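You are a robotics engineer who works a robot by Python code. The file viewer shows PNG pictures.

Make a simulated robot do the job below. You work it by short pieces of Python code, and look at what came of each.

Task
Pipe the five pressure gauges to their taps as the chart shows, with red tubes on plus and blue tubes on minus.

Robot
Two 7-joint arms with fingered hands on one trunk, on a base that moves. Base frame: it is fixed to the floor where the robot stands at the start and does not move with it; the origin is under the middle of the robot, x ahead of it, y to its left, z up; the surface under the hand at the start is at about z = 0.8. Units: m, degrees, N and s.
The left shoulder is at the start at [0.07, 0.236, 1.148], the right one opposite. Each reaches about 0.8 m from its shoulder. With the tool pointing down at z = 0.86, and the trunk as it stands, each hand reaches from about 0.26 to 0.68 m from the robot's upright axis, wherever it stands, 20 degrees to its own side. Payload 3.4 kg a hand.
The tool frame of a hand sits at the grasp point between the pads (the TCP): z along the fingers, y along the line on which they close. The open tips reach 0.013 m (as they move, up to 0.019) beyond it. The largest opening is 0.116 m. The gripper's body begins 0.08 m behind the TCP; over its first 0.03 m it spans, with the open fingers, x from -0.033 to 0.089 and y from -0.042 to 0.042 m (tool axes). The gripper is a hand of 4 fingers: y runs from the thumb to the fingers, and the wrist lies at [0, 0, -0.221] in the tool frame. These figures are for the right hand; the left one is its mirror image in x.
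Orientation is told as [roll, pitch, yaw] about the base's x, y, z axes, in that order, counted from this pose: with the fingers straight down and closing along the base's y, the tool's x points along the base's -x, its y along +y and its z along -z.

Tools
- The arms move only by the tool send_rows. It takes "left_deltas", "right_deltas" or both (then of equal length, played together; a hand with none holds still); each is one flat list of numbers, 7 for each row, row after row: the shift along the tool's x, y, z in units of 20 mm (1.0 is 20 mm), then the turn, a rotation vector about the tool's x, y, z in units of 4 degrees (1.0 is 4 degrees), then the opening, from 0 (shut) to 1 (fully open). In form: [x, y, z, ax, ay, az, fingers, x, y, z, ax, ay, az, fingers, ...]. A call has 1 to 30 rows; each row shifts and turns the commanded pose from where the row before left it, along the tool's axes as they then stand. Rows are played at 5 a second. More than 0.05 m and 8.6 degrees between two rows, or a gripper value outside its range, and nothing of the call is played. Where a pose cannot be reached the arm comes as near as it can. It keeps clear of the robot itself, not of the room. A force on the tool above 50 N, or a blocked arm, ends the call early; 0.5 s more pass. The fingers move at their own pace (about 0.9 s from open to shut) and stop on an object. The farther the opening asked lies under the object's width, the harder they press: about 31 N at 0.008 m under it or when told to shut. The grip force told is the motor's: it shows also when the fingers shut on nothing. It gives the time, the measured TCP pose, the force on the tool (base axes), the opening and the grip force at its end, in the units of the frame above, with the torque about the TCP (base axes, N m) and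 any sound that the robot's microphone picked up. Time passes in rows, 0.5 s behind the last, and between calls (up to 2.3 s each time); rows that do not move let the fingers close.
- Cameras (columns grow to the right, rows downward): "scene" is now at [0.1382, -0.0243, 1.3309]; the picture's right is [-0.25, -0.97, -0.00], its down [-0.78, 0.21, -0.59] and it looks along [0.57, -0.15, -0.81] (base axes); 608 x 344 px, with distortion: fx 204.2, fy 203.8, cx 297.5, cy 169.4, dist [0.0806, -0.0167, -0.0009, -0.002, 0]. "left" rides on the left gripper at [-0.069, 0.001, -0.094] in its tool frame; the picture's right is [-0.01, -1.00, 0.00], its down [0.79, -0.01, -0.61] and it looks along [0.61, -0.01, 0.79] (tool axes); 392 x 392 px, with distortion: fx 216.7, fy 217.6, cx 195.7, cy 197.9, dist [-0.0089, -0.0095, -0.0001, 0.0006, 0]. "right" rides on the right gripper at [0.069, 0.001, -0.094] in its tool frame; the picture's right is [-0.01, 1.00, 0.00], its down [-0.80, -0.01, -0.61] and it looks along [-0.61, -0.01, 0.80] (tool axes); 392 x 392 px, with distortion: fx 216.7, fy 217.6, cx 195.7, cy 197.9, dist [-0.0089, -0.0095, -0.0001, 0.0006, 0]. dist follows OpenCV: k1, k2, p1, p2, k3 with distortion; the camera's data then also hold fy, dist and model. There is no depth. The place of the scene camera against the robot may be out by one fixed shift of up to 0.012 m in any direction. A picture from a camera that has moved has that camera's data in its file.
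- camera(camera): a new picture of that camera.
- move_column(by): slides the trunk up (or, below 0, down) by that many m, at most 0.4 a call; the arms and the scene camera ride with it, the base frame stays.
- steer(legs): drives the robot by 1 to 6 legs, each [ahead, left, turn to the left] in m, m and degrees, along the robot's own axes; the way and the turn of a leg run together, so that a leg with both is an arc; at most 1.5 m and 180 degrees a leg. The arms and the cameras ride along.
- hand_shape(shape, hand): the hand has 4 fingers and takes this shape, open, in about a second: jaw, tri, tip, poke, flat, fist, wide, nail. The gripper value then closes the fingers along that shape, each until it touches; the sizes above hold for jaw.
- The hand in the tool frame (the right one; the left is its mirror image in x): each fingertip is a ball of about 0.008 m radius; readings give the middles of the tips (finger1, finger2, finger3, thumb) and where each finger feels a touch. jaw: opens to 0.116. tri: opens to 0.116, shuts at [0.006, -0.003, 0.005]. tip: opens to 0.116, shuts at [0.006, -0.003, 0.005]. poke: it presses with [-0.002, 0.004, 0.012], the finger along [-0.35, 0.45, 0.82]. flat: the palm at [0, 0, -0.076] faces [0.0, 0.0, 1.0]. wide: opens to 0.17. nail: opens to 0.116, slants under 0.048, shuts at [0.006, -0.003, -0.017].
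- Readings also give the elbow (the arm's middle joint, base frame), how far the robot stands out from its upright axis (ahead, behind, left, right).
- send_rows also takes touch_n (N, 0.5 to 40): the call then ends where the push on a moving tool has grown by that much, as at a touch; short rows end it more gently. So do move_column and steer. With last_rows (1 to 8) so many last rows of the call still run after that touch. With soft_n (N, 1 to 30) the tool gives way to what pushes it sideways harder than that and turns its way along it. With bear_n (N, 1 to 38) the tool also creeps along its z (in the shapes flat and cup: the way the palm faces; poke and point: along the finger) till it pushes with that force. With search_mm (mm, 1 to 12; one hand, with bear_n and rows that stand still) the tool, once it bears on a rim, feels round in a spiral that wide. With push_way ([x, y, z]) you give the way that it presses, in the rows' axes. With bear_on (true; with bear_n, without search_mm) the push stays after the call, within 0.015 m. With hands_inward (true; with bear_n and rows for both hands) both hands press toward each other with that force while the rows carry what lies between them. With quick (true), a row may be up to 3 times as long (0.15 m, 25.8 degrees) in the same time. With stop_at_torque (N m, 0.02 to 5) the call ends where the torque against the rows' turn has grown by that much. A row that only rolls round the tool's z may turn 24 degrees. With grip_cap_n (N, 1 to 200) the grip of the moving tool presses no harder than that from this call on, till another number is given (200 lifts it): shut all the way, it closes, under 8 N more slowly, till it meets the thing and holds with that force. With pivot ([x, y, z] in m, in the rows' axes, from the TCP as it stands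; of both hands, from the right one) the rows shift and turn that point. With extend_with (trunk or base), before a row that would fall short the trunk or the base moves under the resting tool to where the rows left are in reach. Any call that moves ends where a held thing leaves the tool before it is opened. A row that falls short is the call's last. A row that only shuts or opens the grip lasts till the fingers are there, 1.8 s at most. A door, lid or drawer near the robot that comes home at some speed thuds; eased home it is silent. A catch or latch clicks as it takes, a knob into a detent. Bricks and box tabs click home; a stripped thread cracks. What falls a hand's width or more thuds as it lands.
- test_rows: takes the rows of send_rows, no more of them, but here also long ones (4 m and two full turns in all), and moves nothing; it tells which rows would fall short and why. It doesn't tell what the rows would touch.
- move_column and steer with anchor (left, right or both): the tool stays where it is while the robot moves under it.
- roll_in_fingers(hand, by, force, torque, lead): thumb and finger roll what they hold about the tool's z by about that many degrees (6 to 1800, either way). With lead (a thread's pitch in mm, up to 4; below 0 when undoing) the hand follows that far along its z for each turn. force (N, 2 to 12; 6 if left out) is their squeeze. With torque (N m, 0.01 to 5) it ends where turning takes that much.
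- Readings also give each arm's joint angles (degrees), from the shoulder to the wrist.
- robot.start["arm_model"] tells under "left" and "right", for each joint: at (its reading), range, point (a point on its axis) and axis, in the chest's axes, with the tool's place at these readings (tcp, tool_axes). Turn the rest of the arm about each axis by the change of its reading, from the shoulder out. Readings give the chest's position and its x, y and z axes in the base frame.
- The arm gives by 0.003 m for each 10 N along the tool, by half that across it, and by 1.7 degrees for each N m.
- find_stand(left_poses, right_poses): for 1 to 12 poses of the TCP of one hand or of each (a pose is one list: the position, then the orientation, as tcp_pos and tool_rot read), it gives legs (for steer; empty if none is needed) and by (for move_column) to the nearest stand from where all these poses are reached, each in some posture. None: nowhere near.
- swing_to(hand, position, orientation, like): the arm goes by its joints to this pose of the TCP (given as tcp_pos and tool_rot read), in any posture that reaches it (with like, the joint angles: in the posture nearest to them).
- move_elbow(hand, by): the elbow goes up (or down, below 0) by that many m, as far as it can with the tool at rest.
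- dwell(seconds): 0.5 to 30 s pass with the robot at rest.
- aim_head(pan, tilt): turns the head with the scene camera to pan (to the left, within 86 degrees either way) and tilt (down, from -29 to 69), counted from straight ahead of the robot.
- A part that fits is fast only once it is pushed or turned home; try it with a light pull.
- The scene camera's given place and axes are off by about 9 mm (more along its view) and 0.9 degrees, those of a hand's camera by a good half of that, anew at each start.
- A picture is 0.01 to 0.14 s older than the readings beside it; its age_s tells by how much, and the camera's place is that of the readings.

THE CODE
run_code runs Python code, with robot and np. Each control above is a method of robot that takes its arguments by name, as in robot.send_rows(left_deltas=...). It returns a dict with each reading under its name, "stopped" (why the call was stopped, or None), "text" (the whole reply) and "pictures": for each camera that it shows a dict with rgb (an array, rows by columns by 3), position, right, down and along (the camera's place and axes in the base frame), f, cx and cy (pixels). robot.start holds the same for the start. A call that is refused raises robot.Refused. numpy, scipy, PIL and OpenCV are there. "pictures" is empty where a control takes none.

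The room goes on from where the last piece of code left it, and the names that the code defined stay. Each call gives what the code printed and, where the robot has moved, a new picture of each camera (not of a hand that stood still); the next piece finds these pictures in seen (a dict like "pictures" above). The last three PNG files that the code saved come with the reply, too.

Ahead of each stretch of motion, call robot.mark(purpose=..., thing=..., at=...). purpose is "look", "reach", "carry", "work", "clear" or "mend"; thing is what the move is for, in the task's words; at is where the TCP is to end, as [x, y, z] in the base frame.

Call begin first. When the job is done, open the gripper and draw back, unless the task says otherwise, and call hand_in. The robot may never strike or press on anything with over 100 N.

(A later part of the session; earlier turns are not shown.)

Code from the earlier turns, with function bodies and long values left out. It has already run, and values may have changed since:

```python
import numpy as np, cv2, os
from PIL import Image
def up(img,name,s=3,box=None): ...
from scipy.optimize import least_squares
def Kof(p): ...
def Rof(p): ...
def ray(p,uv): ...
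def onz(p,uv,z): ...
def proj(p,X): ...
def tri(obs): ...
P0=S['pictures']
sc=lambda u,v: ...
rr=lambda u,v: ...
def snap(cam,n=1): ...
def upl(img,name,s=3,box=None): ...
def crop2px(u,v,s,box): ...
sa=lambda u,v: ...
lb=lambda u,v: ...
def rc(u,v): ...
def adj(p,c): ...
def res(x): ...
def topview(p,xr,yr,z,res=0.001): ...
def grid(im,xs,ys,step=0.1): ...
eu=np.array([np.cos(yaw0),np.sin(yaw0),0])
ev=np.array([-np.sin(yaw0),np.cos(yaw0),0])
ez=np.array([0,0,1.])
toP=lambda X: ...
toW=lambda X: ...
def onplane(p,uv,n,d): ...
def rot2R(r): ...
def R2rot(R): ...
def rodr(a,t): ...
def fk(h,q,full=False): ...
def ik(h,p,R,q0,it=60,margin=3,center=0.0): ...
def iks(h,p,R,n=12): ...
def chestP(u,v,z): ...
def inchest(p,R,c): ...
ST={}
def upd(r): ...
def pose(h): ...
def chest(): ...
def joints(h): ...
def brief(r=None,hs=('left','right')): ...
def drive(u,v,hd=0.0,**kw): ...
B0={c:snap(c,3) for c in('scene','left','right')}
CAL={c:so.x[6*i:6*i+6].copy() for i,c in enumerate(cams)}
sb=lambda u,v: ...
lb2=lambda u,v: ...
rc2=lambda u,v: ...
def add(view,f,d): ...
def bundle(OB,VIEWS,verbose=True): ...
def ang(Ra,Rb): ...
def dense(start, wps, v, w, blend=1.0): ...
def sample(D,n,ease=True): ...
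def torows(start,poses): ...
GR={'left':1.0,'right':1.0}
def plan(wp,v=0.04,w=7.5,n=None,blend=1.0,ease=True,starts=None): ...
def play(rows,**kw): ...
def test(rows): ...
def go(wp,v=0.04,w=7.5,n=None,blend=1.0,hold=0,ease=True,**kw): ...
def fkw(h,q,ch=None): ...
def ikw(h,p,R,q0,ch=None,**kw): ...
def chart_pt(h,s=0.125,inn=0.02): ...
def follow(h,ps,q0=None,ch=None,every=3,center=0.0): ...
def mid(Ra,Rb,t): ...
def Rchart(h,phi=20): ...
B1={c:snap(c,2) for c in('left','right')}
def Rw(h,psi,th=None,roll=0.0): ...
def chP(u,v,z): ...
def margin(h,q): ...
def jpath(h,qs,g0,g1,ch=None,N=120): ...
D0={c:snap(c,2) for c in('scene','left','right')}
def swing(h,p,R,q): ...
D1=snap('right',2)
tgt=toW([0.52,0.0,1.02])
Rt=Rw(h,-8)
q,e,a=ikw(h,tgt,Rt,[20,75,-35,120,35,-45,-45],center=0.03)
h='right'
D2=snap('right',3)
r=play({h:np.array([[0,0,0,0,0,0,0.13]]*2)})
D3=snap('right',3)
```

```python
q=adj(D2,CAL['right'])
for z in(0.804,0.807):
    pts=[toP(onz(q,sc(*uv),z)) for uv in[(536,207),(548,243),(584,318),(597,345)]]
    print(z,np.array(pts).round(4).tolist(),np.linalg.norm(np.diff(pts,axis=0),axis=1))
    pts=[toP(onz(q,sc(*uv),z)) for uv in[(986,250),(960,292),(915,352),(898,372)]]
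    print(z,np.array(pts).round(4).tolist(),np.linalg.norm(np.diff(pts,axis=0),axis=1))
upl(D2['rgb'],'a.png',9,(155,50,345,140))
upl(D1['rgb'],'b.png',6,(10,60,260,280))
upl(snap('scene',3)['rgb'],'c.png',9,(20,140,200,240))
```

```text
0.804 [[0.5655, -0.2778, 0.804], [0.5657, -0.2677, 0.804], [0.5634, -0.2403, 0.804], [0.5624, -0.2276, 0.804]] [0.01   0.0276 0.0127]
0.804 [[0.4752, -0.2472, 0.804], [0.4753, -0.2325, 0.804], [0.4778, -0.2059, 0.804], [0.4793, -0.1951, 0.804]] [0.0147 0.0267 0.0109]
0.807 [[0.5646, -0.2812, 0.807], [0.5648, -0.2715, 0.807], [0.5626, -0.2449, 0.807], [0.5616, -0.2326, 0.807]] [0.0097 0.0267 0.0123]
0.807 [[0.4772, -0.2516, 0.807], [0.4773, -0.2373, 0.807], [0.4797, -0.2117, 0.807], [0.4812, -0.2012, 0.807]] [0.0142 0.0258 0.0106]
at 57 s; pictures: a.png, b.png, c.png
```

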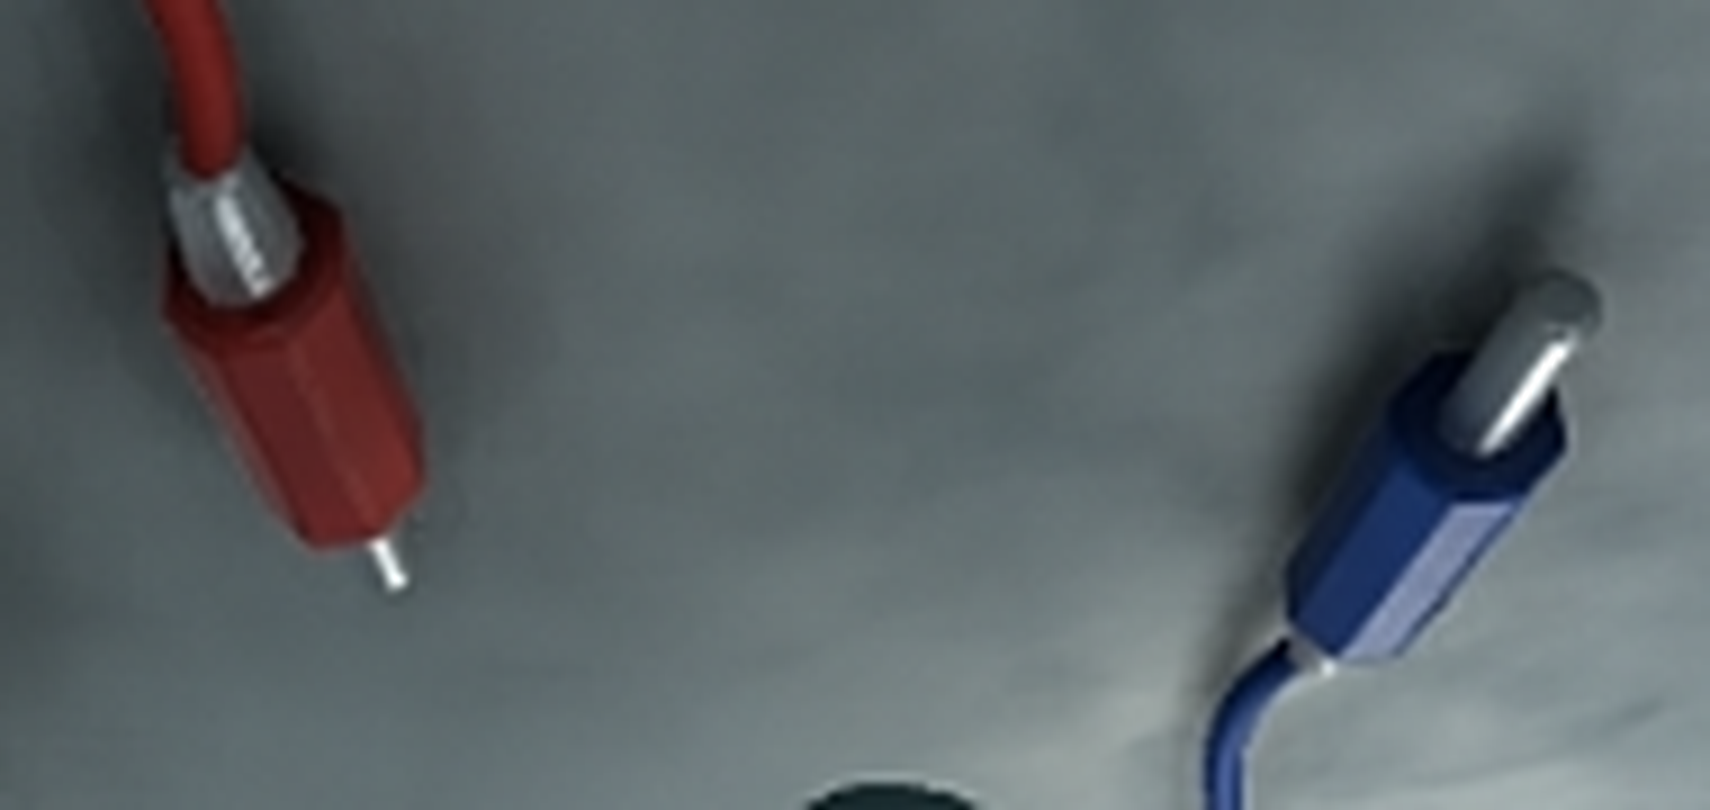

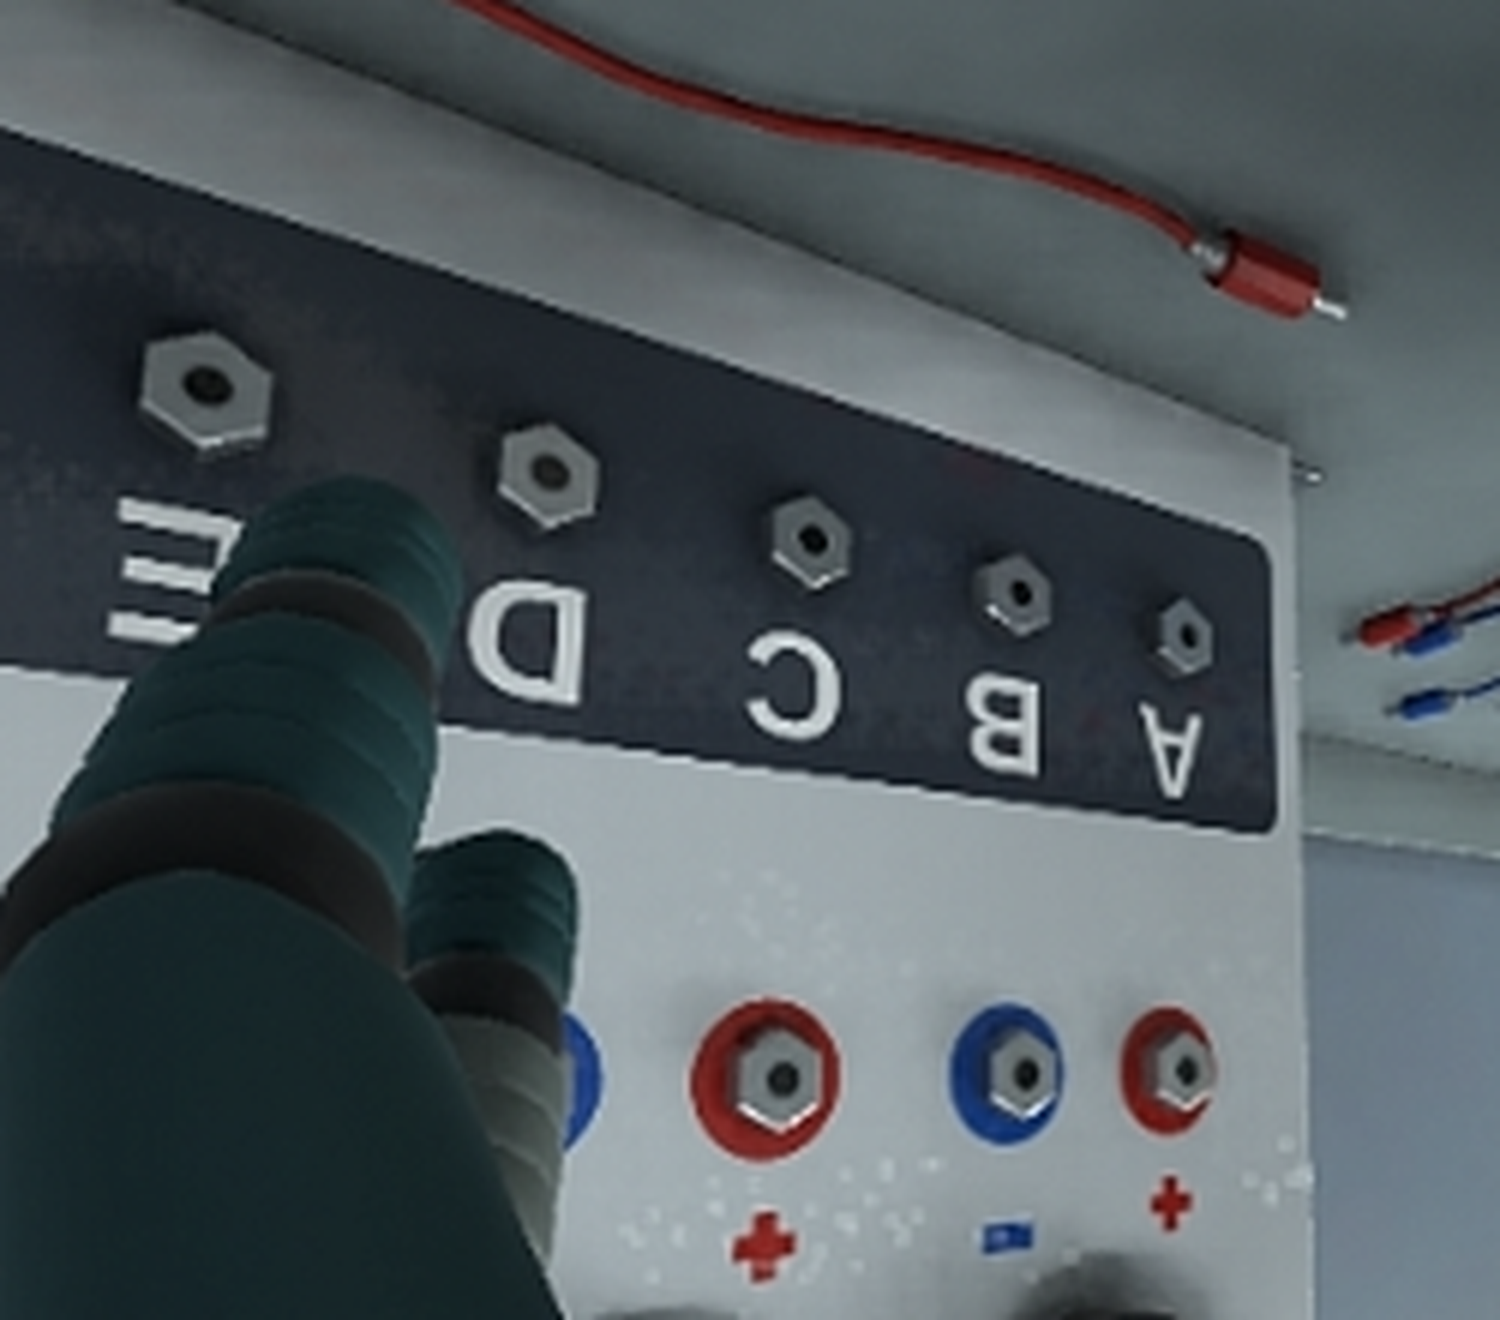

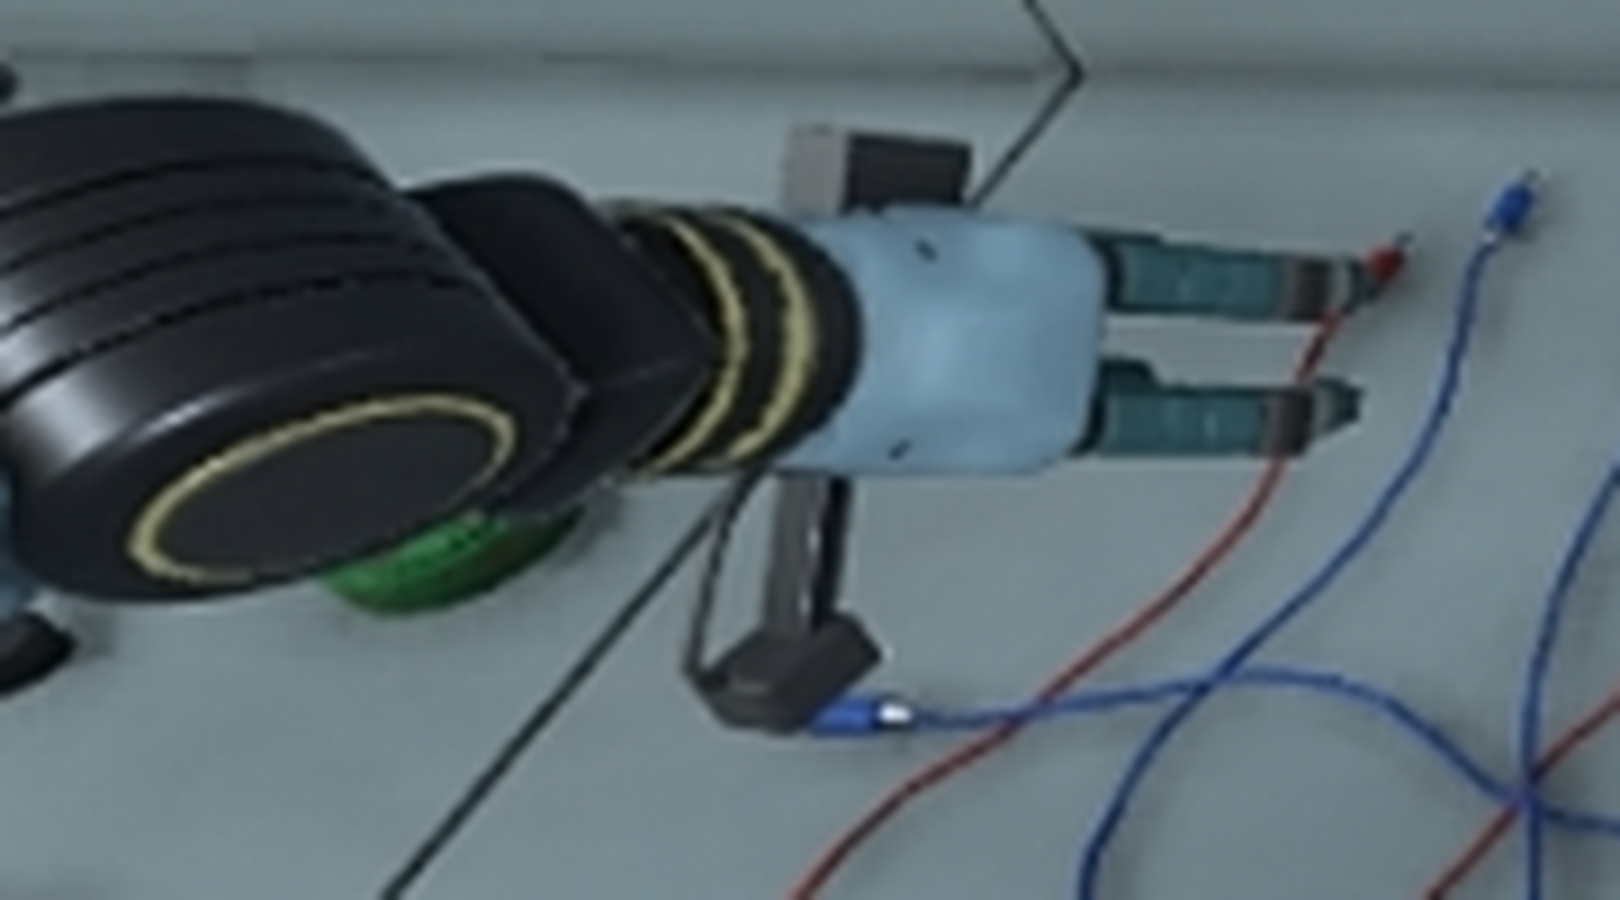

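```python
E0=snap('scene',3); q=adj(E0,CAL['scene']); p,R=pose('left')
c9=lambda u,v:crop2px(u,v,9,(20,140))
for nm,uv in dict(tipLow=(1350,405),tipUp=(1365,280),palmU=(1095,240),palmL=(1095,450),blk1=(790,125),blk2=(845,130),blk3=(970,145),cam1=(880,655),cam2=(790,735),cam3=(690,680),cam4=(850,615),cam5=(720,725)).items():
    print(nm,[ (R.T@(onplane(q,c9(*uv),R[:,1],R[:,1]@p+y)-p)).round(3).tolist() for y in(-0.02,0,0.02)])
print('cam in tool',R.T@(q['position']-p),ST['left_fingertips'])
upl(D0['right']['rgb'],'a.png',12,(170,140,260,230))
upl(D0['scene']['rgb'],'b.png',10,(360,170,520,270))
upl(D0['left']['rgb'],'c.png',12,(140,140,230,230))
```

```text
tipLow [[-0.028, -0.02, 0.085], [-0.024, -0.0, 0.057], [-0.021, 0.02, 0.029]]
tipUp [[0.015, -0.02, 0.085], [0.017, 0.0, 0.057], [0.019, 0.02, 0.029]]
palmU [[0.025, -0.02, -0.023], [0.026, 0.0, -0.046], [0.027, 0.02, -0.069]]
palmL [[-0.036, -0.02, -0.014], [-0.032, 0.0, -0.037], [-0.028, 0.02, -0.061]]
blk1 [[0.048, -0.02, -0.109], [0.049, 0.0, -0.128], [0.049, 0.02, -0.147]]
blk2 [[0.049, -0.02, -0.096], [0.049, 0.0, -0.116], [0.049, 0.02, -0.135]]
blk3 [[0.048, -0.02, -0.064], [0.048, -0.0, -0.085], [0.048, 0.02, -0.106]]
cam1 [[-0.084, -0.02, -0.069], [-0.078, -0.0, -0.09], [-0.071, 0.02, -0.111]]
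cam2 [[-0.1, -0.02, -0.089], [-0.093, -0.0, -0.109], [-0.086, 0.02, -0.129]]
cam3 [[-0.081, -0.02, -0.113], [-0.075, -0.0, -0.132], [-0.069, 0.02, -0.151]]
cam4 [[-0.072, -0.02, -0.078], [-0.066, 0.0, -0.099], [-0.061, 0.02, -0.119]]
cam5 [[-0.093, -0.02, -0.105], [-0.087, -0.0, -0.125], [-0.08, 0.02, -0.144]]
cam in tool [ 0.054   0.4198 -0.5289] [[-0.019, 0.0308, 0.0048], [0.0193, 0.0315, 0.0051], [0.0191, -0.0317, 0.0044], [-0.019, -0.0306, 0.0047]]
at 57 s; pictures: a.png, b.png, c.png
```

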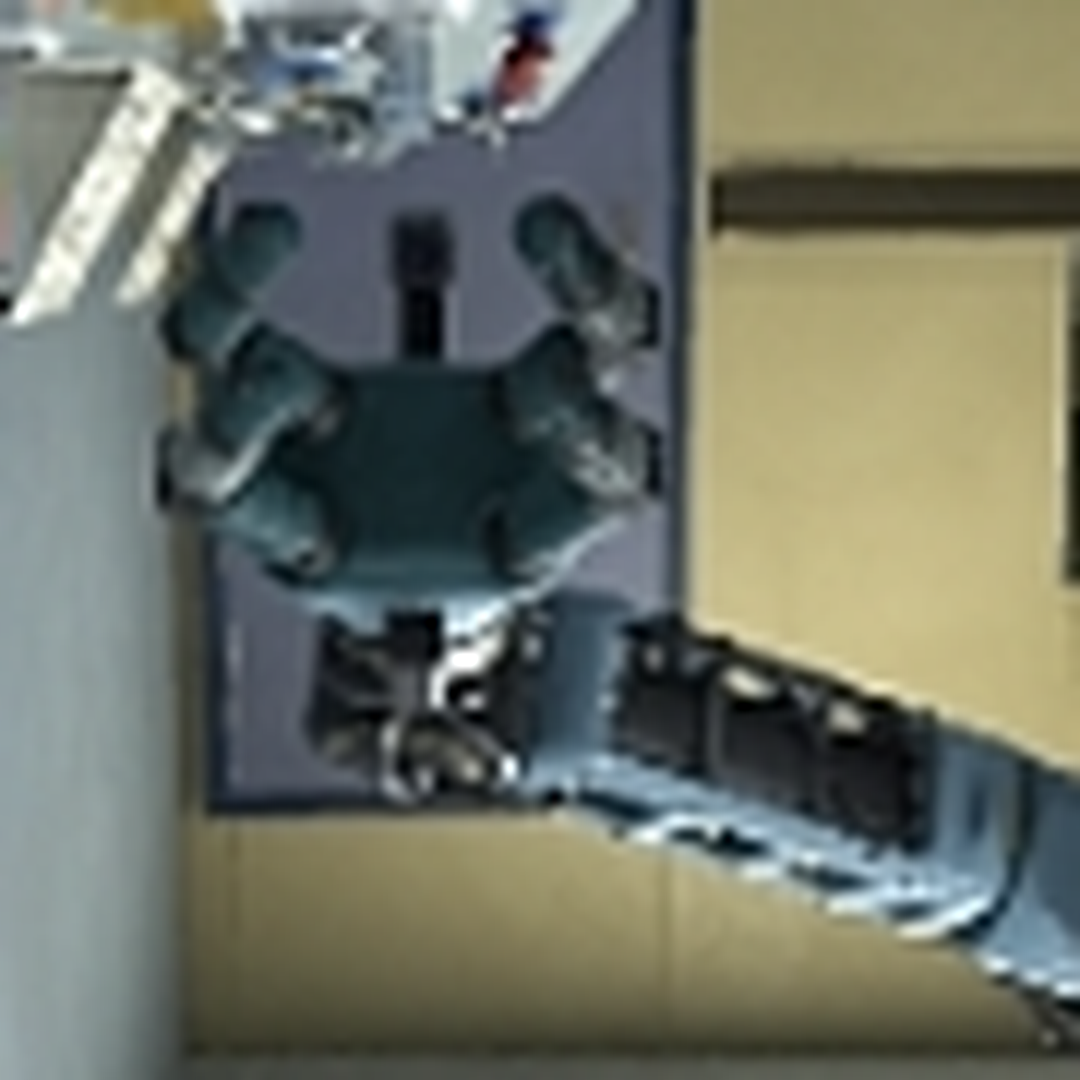

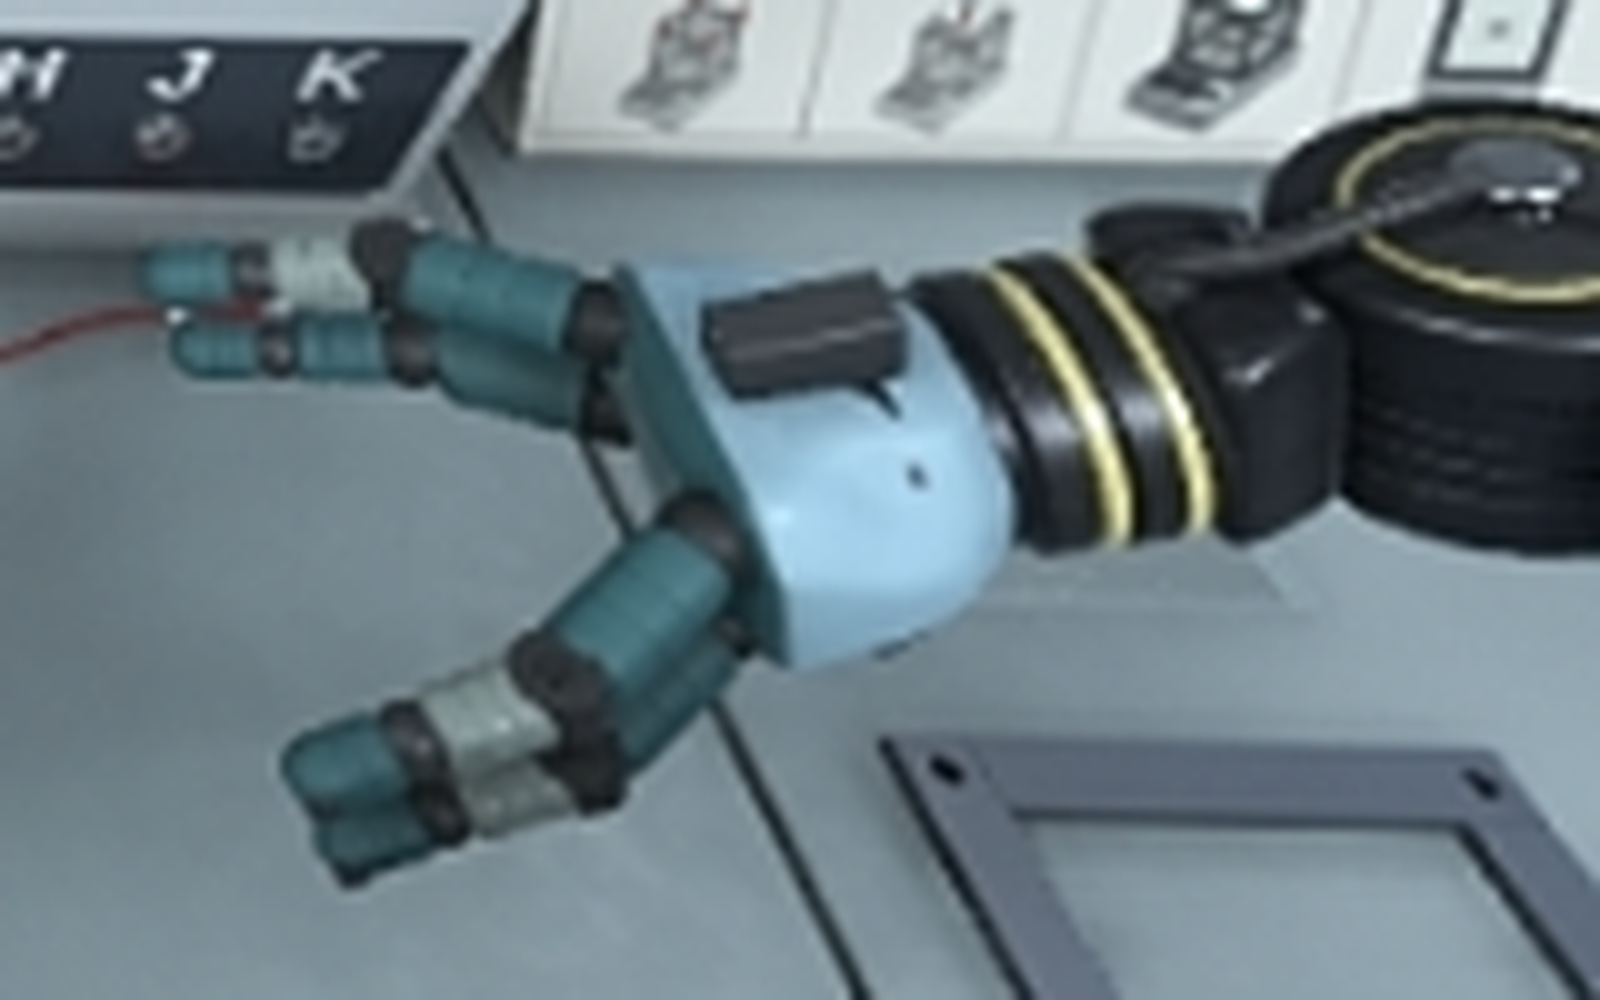

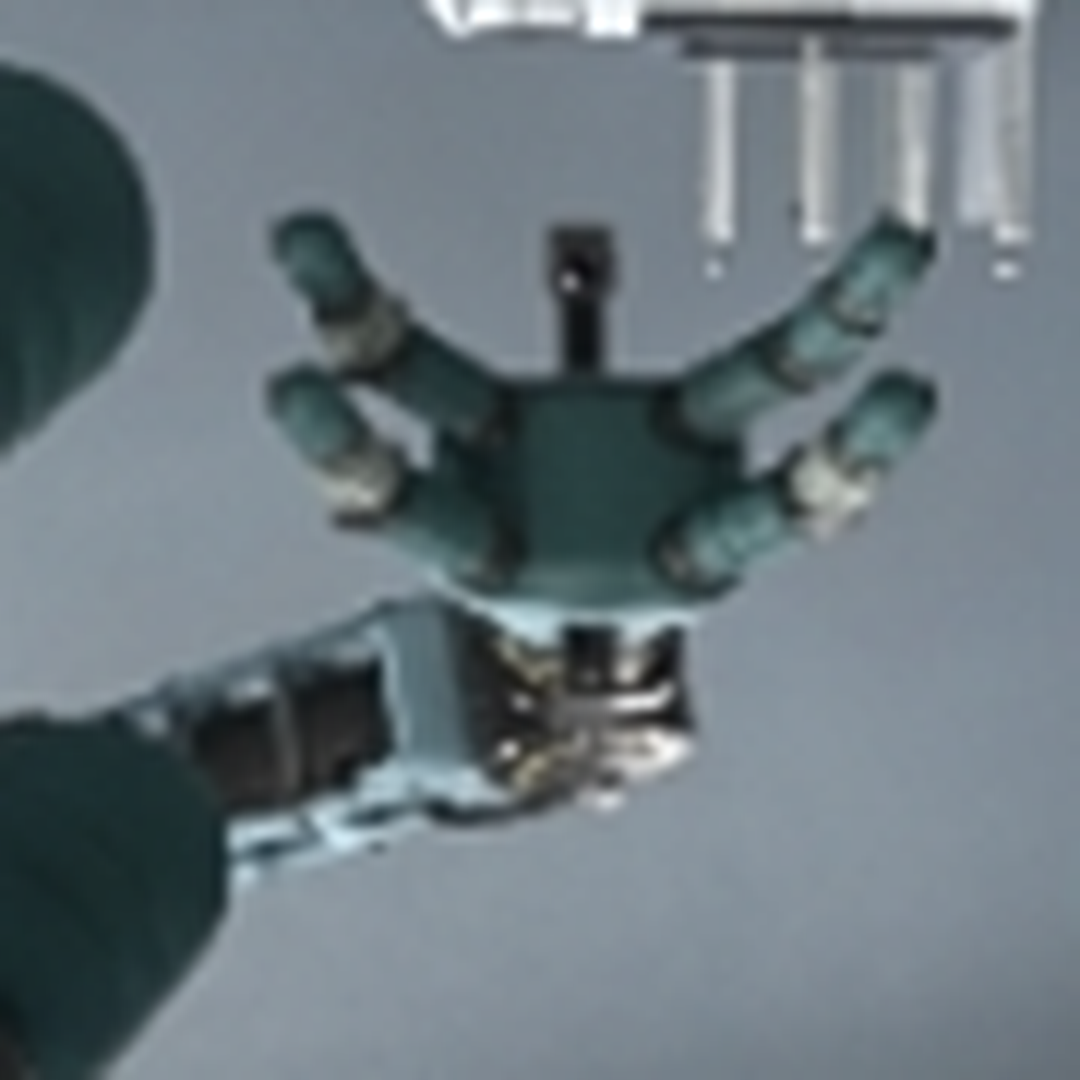

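```python
PORTS=['W+','W-','F+','F-','G+','G-','A+','A-','H+','H-']; TAPS=list('ABCDEFGHJK')
PM=np.array([0.6245,-0.477,0.987,0.0,0.115,0.11,0.025,0.055])  # u of mouths, v of middle, z ports, yaw, drop to taps, pitches
def sock(n,pm=None):
    pm=PM if pm is None else pm
    if n in PORTS: i=PORTS.index(n); dv=(2-i//2)*pm[5]+(pm[6] if i%2==0 else -pm[6]); z=pm[2]
    else: dv=(4.5-TAPS.index(n))*pm[7]; z=pm[2]-pm[4]
    return toW([pm[0]-dv*np.sin(pm[3]),pm[1]+dv*np.cos(pm[3]),z])
def find_hole(q,n,srch=5,X=None):
    X=sock(n) if X is None else X; c=(X-q['position'])@Rof(q)
    if c[2]<0.05 or np.hypot(c[0],c[1])/c[2]>1.3: return None
    uv=proj(q,X)[0]; H,Wd=q['rgb'].shape[:2]
    if not(10<uv[0]<Wd-10 and 10<uv[1]<H-10): return None
    g=cv2.GaussianBlur(q['rgb'].astype(np.float32).mean(2),(0,0),0.5); a=np.linspace(0,2*np.pi,16,endpoint=False)
    ring=lambda r:proj(q,X+r*(np.outer(np.cos(a),ev)+np.outer(np.sin(a),ez)))-uv
    inn=np.r_[ring(0.001),ring(0.0022)]; out=np.r_[ring(0.0048),ring(0.0065)]
    d=np.arange(-srch,srch+.01,0.1); G=np.stack(np.meshgrid(d,d),-1).reshape(-1,2)+uv
    f=lambda o:cv2.remap(g,(G[:,None,0]+o[None,:,0]).astype(np.float32),(G[:,None,1]+o[None,:,1]).astype(np.float32),cv2.INTER_LINEAR,borderMode=cv2.BORDER_REPLICATE)
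    fo=f(out); fi=f(inn); s=(fo.mean(1)-fi.mean(1)-0.7*fo.std(1))/(fo.mean(1)+10); k=s.argmax()
    return G[k],float(s[k]),uv
def holes(p,cam,names=None,show=None,thr=0.2,srch=5):
    q=adj(p,CAL[cam]); res={}; tiles=[]
    for n in names or PORTS+TAPS:
        o=find_hole(q,n,srch)
        if o is None: continue
        if o[1]>thr: res[n]=o[0]
        c=np.round(o[0]).astype(int); t=cv2.getRectSubPix(q['rgb'],(25,25),(float(c[0]),float(c[1]))); t=cv2.resize(t,None,fx=6,fy=6,interpolation=cv2.INTER_CUBIC)
        m=((o[0]-c+12.5)*6-.5); cv2.drawMarker(t,(int(round(m[0])),int(round(m[1]))),(0,255,0) if o[1]>thr else (255,0,255),cv2.MARKER_CROSS,9,1); cv2.putText(t,'%s %.2f'%(n,o[1]),(2,12),0,0.45,(255,255,0),1); tiles.append(t)
    if show is not None: show+=tiles
    return res
def sheet(tiles,name,nc=11):
    while len(tiles)%nc: tiles.append(np.zeros_like(tiles[0]))
    Image.fromarray(np.vstack([np.hstack(tiles[i:i+nc]) for i in range(0,len(tiles),nc)])).save(name)
D4=snap('left',3); T=[]; HV=[]
for p,c in((D0['right'],'right'),(D1,'right'),(B1['right'],'right'),(B0['right'],'right'),(P0['right'],'right'),(D0['left'],'left'),(D4,'left'),(B1['left'],'left')):
    o=holes(p,c,show=T); HV.append((c,p,o)); print(c,list(o))
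sheet(T,'a.png')
```

```text
right ['W+', 'B', 'C', 'D']
right ['W+', 'W-', 'F+', 'A', 'B', 'C', 'D', 'E']
right ['G+', 'G-', 'A+', 'A-']
right ['H+', 'J', 'K']
right ['W+', 'W-', 'F+', 'F-', 'G+', 'G-', 'A', 'B', 'C', 'D', 'E', 'F', 'G', 'H']
left ['F+', 'F-', 'G+', 'G-', 'D', 'E']
left []
left ['W+', 'G-', 'A+', 'A-', 'H+']
at 57 s; pictures: a.png
```

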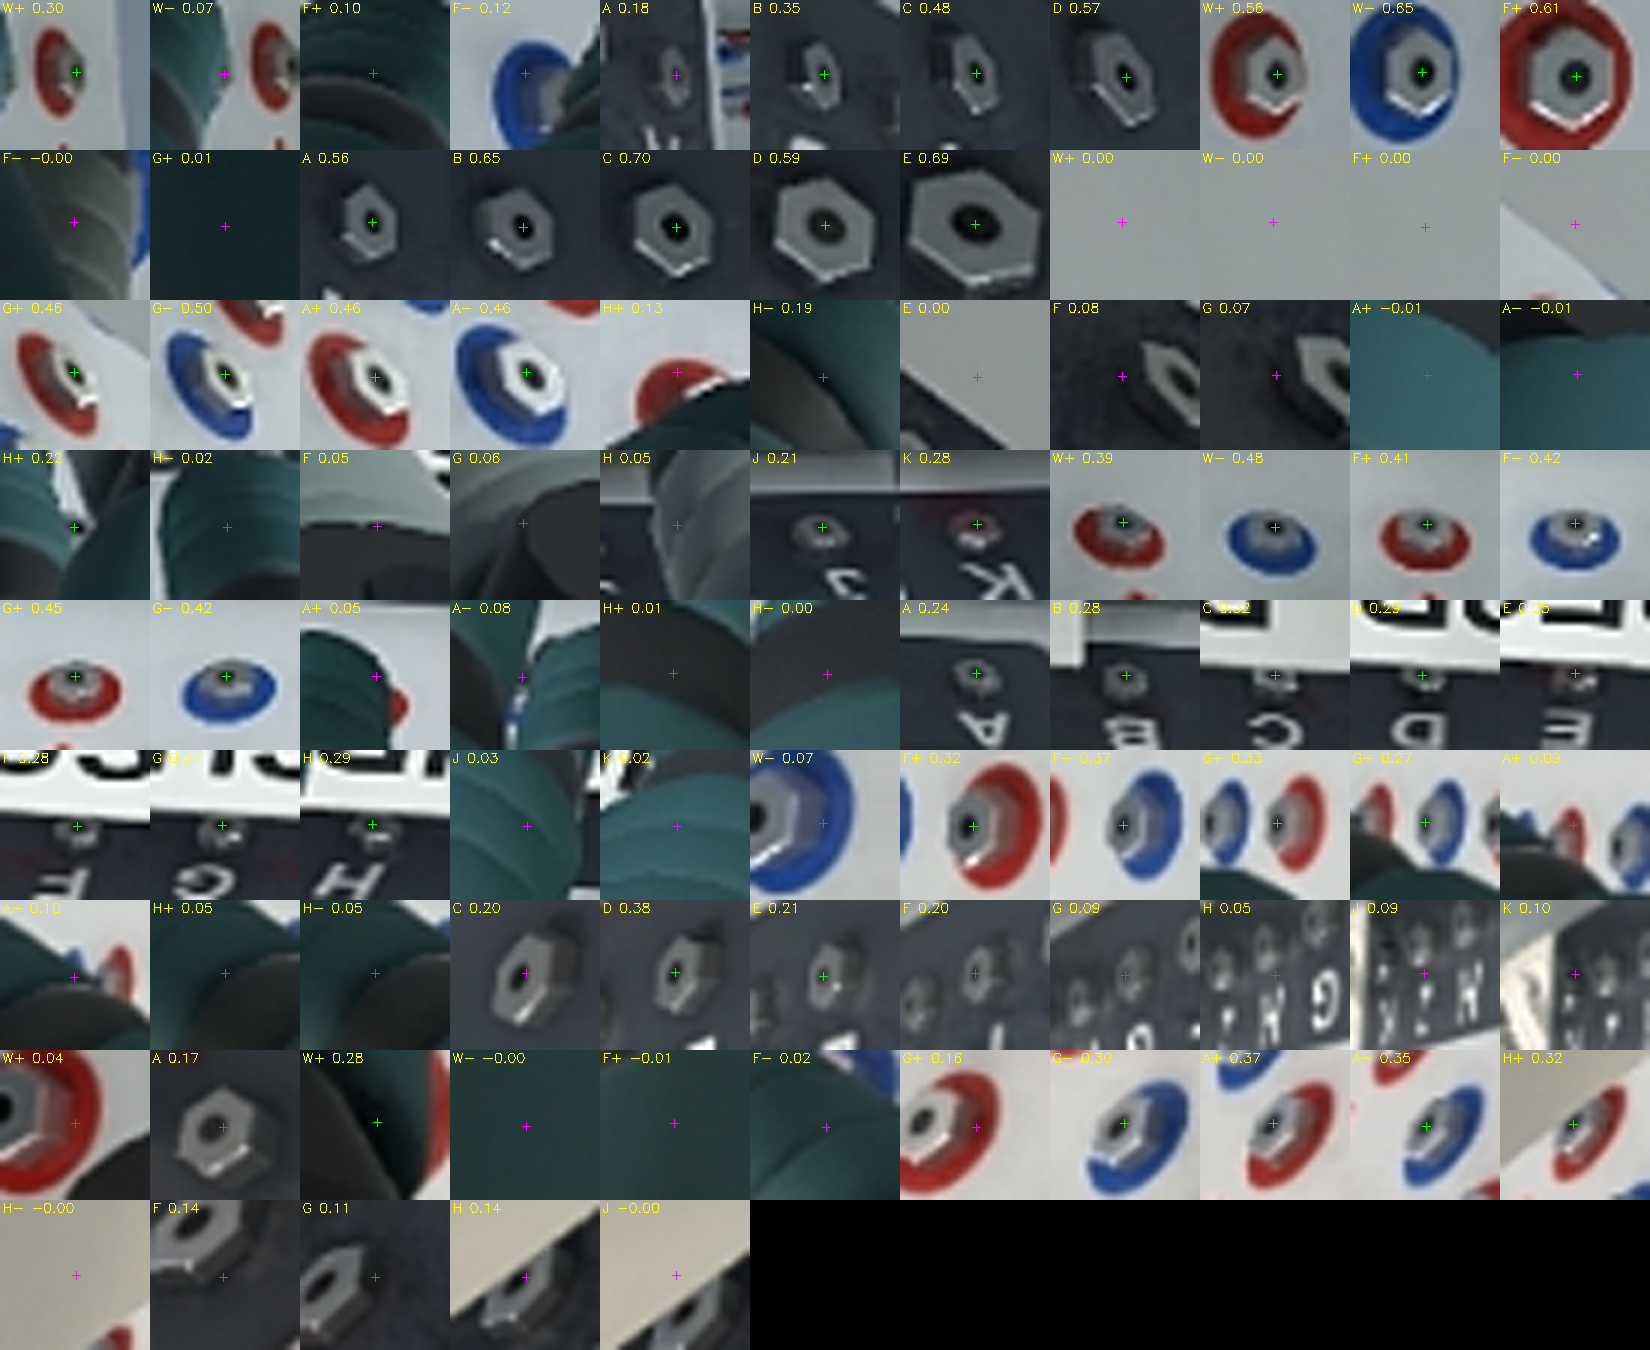

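```python
def fit_all(HV,extra=(),verbose=True):
    global PM
    nv=len(HV); hc=['right','left']
    def res(x):
        pm=x[:8]; r=[]
        for j,(c,p,o) in enumerate(HV):
            if not o: continue
            q=adj(p,x[8+6*hc.index(c):][:6]+x[20+6*j:26+6*j])
            r+=list(((proj(q,[sock(n,pm) for n in o])-np.array(list(o.values())))/0.25).ravel())
        for c,p,Xs,uvs,sg in extra:
            r+=list(((proj(adj(p,x[8+6*hc.index(c):][:6]),Xs)-uvs)/sg).ravel())
        r+=[(pm[5]-0.11)/0.0003,(pm[6]-0.025)/0.0003,(pm[7]-0.055)/0.0002]
        for i in range(2): r+=list(x[8+6*i:11+6*i]/0.004)+list(x[11+6*i:14+6*i]/np.radians(.5))
        e=x[20:].reshape(-1,6); r+=list((e[:,:3]/0.0005).ravel())+list((e[:,3:]/np.radians(.15)).ravel())
        return np.array(r)
    s=least_squares(res,np.r_[PM,CAL['right'],CAL['left'],np.zeros(6*nv)],loss='soft_l1',x_scale=0.001)
    PM=s.x[:8].copy(); CAL['right']=s.x[8:14].copy(); CAL['left']=s.x[14:20].copy()
    if verbose:
        print('cost',round(s.cost,1),len(s.fun),'PM',PM,np.degrees(PM[3]))
        for c in hc: print(c,CAL[c][:3],np.degrees(CAL[c][3:]))
        e=s.x[20:].reshape(-1,6); print('view sd',e[:,:3].std(0),np.degrees(e[:,3:].std(0)))
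    return s
pR,RR=pose('right')
tipsR=np.array(ST['right_fingertips'])
EX=[('right',D3,pR+np.array([[0.0192,0.0143,0.0043],[-0.0188,0.0136,0.0039],[-0.019,-0.0135,0.0041],[0.0193,-0.0146,0.0043]])@RR.T,np.array([sc(683,460),sc(666,627),sc(535,630),sc(512,462)]),1.0)]
views=[(D0['right'],'right'),(D1,'right'),(B1['right'],'right'),(B0['right'],'right'),(P0['right'],'right'),(D0['left'],'left'),(D4,'left'),(B1['left'],'left')]
for it in range(3):
    T=[]; HV=[(c,p,holes(p,c,show=T,thr=0.3,srch=8 if it==0 else 4)) for p,c in views]
    if it==0: HV=[(c,p,{n:uv for n,uv in o.items() if not(p is B1['left'] and n=='W+')}) for c,p,o in HV]
    s=fit_all(HV,EX)
print([(c,list(o)) for c,p,o in HV])
upl(D4['rgb'],'a.png',6,(90,70,310,260))
```

```text
cost 12.3 155 PM [ 0.6234 -0.4817  0.9914  0.0056  0.1153  0.1101  0.0251  0.0551] 0.3204818546089035
right [ 0.0001  0.0038 -0.001 ] [-0.242  -0.1727  0.2028]
left [ 0.0002  0.0019 -0.0042] [-0.1917  0.1927 -0.1245]
view sd [0.0001 0.0001 0.0001] [0.0696 0.0744 0.0285]
cost 10.3 161 PM [ 0.6235 -0.4815  0.9914  0.0059  0.1152  0.11    0.0251  0.0551] 0.3396267372470338
right [ 0.      0.0039 -0.0007] [-0.2155 -0.1559  0.1735]
left [ 0.0002  0.0018 -0.0047] [-0.2448  0.2005 -0.1163]
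view sd [0.0001 0.0001 0.0001] [0.0506 0.0613 0.0329]
cost 10.1 159 PM [ 0.6235 -0.4814  0.9915  0.0059  0.1152  0.1101  0.025   0.0551] 0.3370469558721799
right [-0.      0.0038 -0.0008] [-0.2273 -0.125   0.1725]
left [ 0.0001  0.0019 -0.0048] [-0.2409  0.206  -0.1254]
view sd [0.0001 0.0001 0.0001] [0.0503 0.0609 0.0297]
[('right', ['G+', 'B', 'C', 'D']), ('right', ['W+', 'W-', 'F+', 'A', 'B', 'C', 'D', 'E']), ('right', ['G+', 'G-', 'A+', 'A-', 'F', 'G', 'H']), ('right', []), ('right', ['W+', 'W-', 'F+', 'F-', 'G+', 'G-', 'C', 'G']), ('left', ['W-', 'F+', 'F-', 'G+', 'C', 'D']), ('left', ['W+', 'A']), ('left', ['G+', 'G-', 'A+', 'A-', 'H+', 'E', 'F', 'G', 'H'])]
at 57 s; pictures: a.png
```

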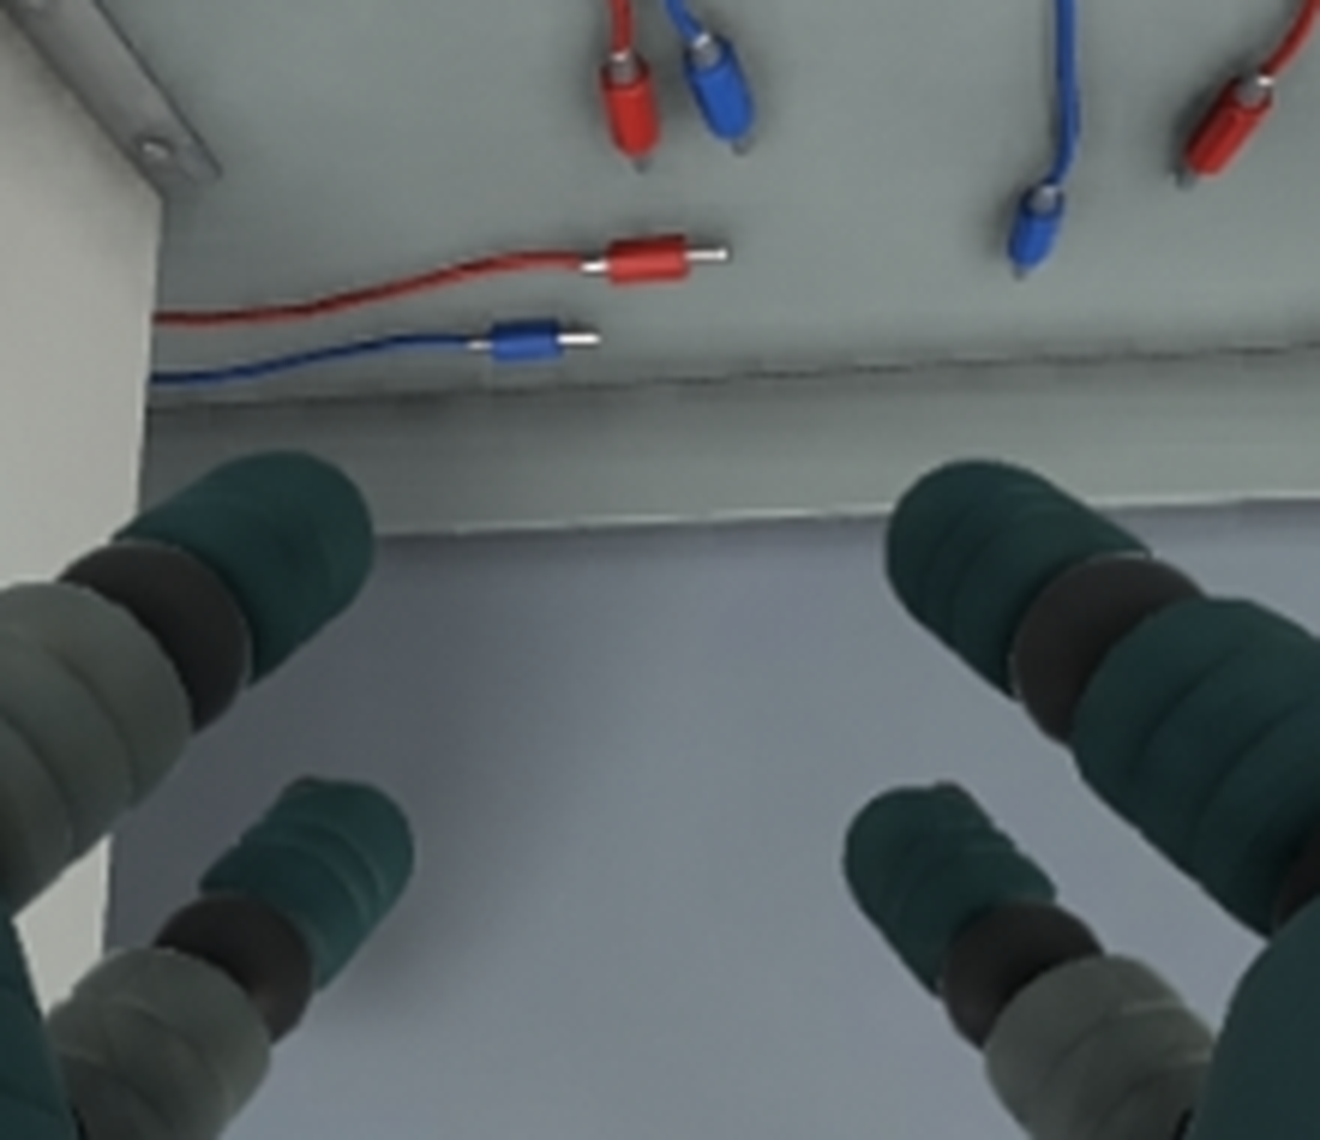

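```python
pL,RL=pose('left'); c6=lambda u,v:crop2px(u,v,6,(90,70))
EX.append(('left',D4,pL+np.array([[-0.019,0.0308,0.0048],[0.0193,0.0315,0.0051],[0.0191,-0.0317,0.0044],[-0.019,-0.0306,0.0047]])@RL.T,np.array([c6(287,537),c6(345,850),c6(913,856),c6(973,547)]),1.0))
s=fit_all(HV,EX)
for c,p,Xs,uvs,sg in EX: print(c,(proj(adj(p,CAL[c]),Xs)-uvs).round(1).tolist())
q=adj(D1,CAL['right']); cb=lambda u,v:crop2px(u,v,6,(10,60))
for n,uv in(('F+',(766,1079)),('W-',(1006,1073)),('W+',(1168,1071))):
    X=onplane(q,cb(*uv),ev,sock(n)@ev); print(n,toP(X)-toP(sock(n)))
print('panel foot',toP(onplane(q,cb(1288,448),eu,0.631)),toP(onplane(q,cb(700,215),eu,0.631)))
upl(D1['rgb'],'a.png',8,(100,215,240,350))
upl(D0['left']['rgb'],'b.png',6,(260,30,392,300))
X,e=tri([(adj(D1,CAL['right']),cb(1272,276)),(adj(D2,CAL['right']),crop2px(297,385,9,(155,50)))]); print('plug',toP(X),e)
```

```text
cost 15.1 167 PM [ 0.623  -0.4816  0.9909  0.0061  0.1152  0.1101  0.025   0.0551] 0.3486913193821965
right [-0.      0.0039 -0.0011] [-0.1704 -0.116   0.2114]
left [-0.0005  0.0004 -0.0056] [-0.308   0.1991 -0.0681]
view sd [0.0001 0.0001 0.0001] [0.0684 0.0666 0.0565]
right [[-0.1, -0.1], [-0.1, 1.4], [-0.4, 0.9], [0.4, -0.3]]
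left [[0.1, -1.0], [-1.5, 0.3], [1.5, 0.4], [-0.4, -1.6]]
F+ [ 0.0088 -0.      0.0007]
W- [0.0087 0.     0.0006]
W+ [0.0078 0.     0.001 ]
panel foot [ 0.631  -0.182   0.8036] [ 0.631  -0.3696  0.8051]
plug [ 0.5678 -0.2554  0.8044] [0.0013390554746032228, 0.0013390554746032888]
at 57 s; pictures: a.png, b.png
```

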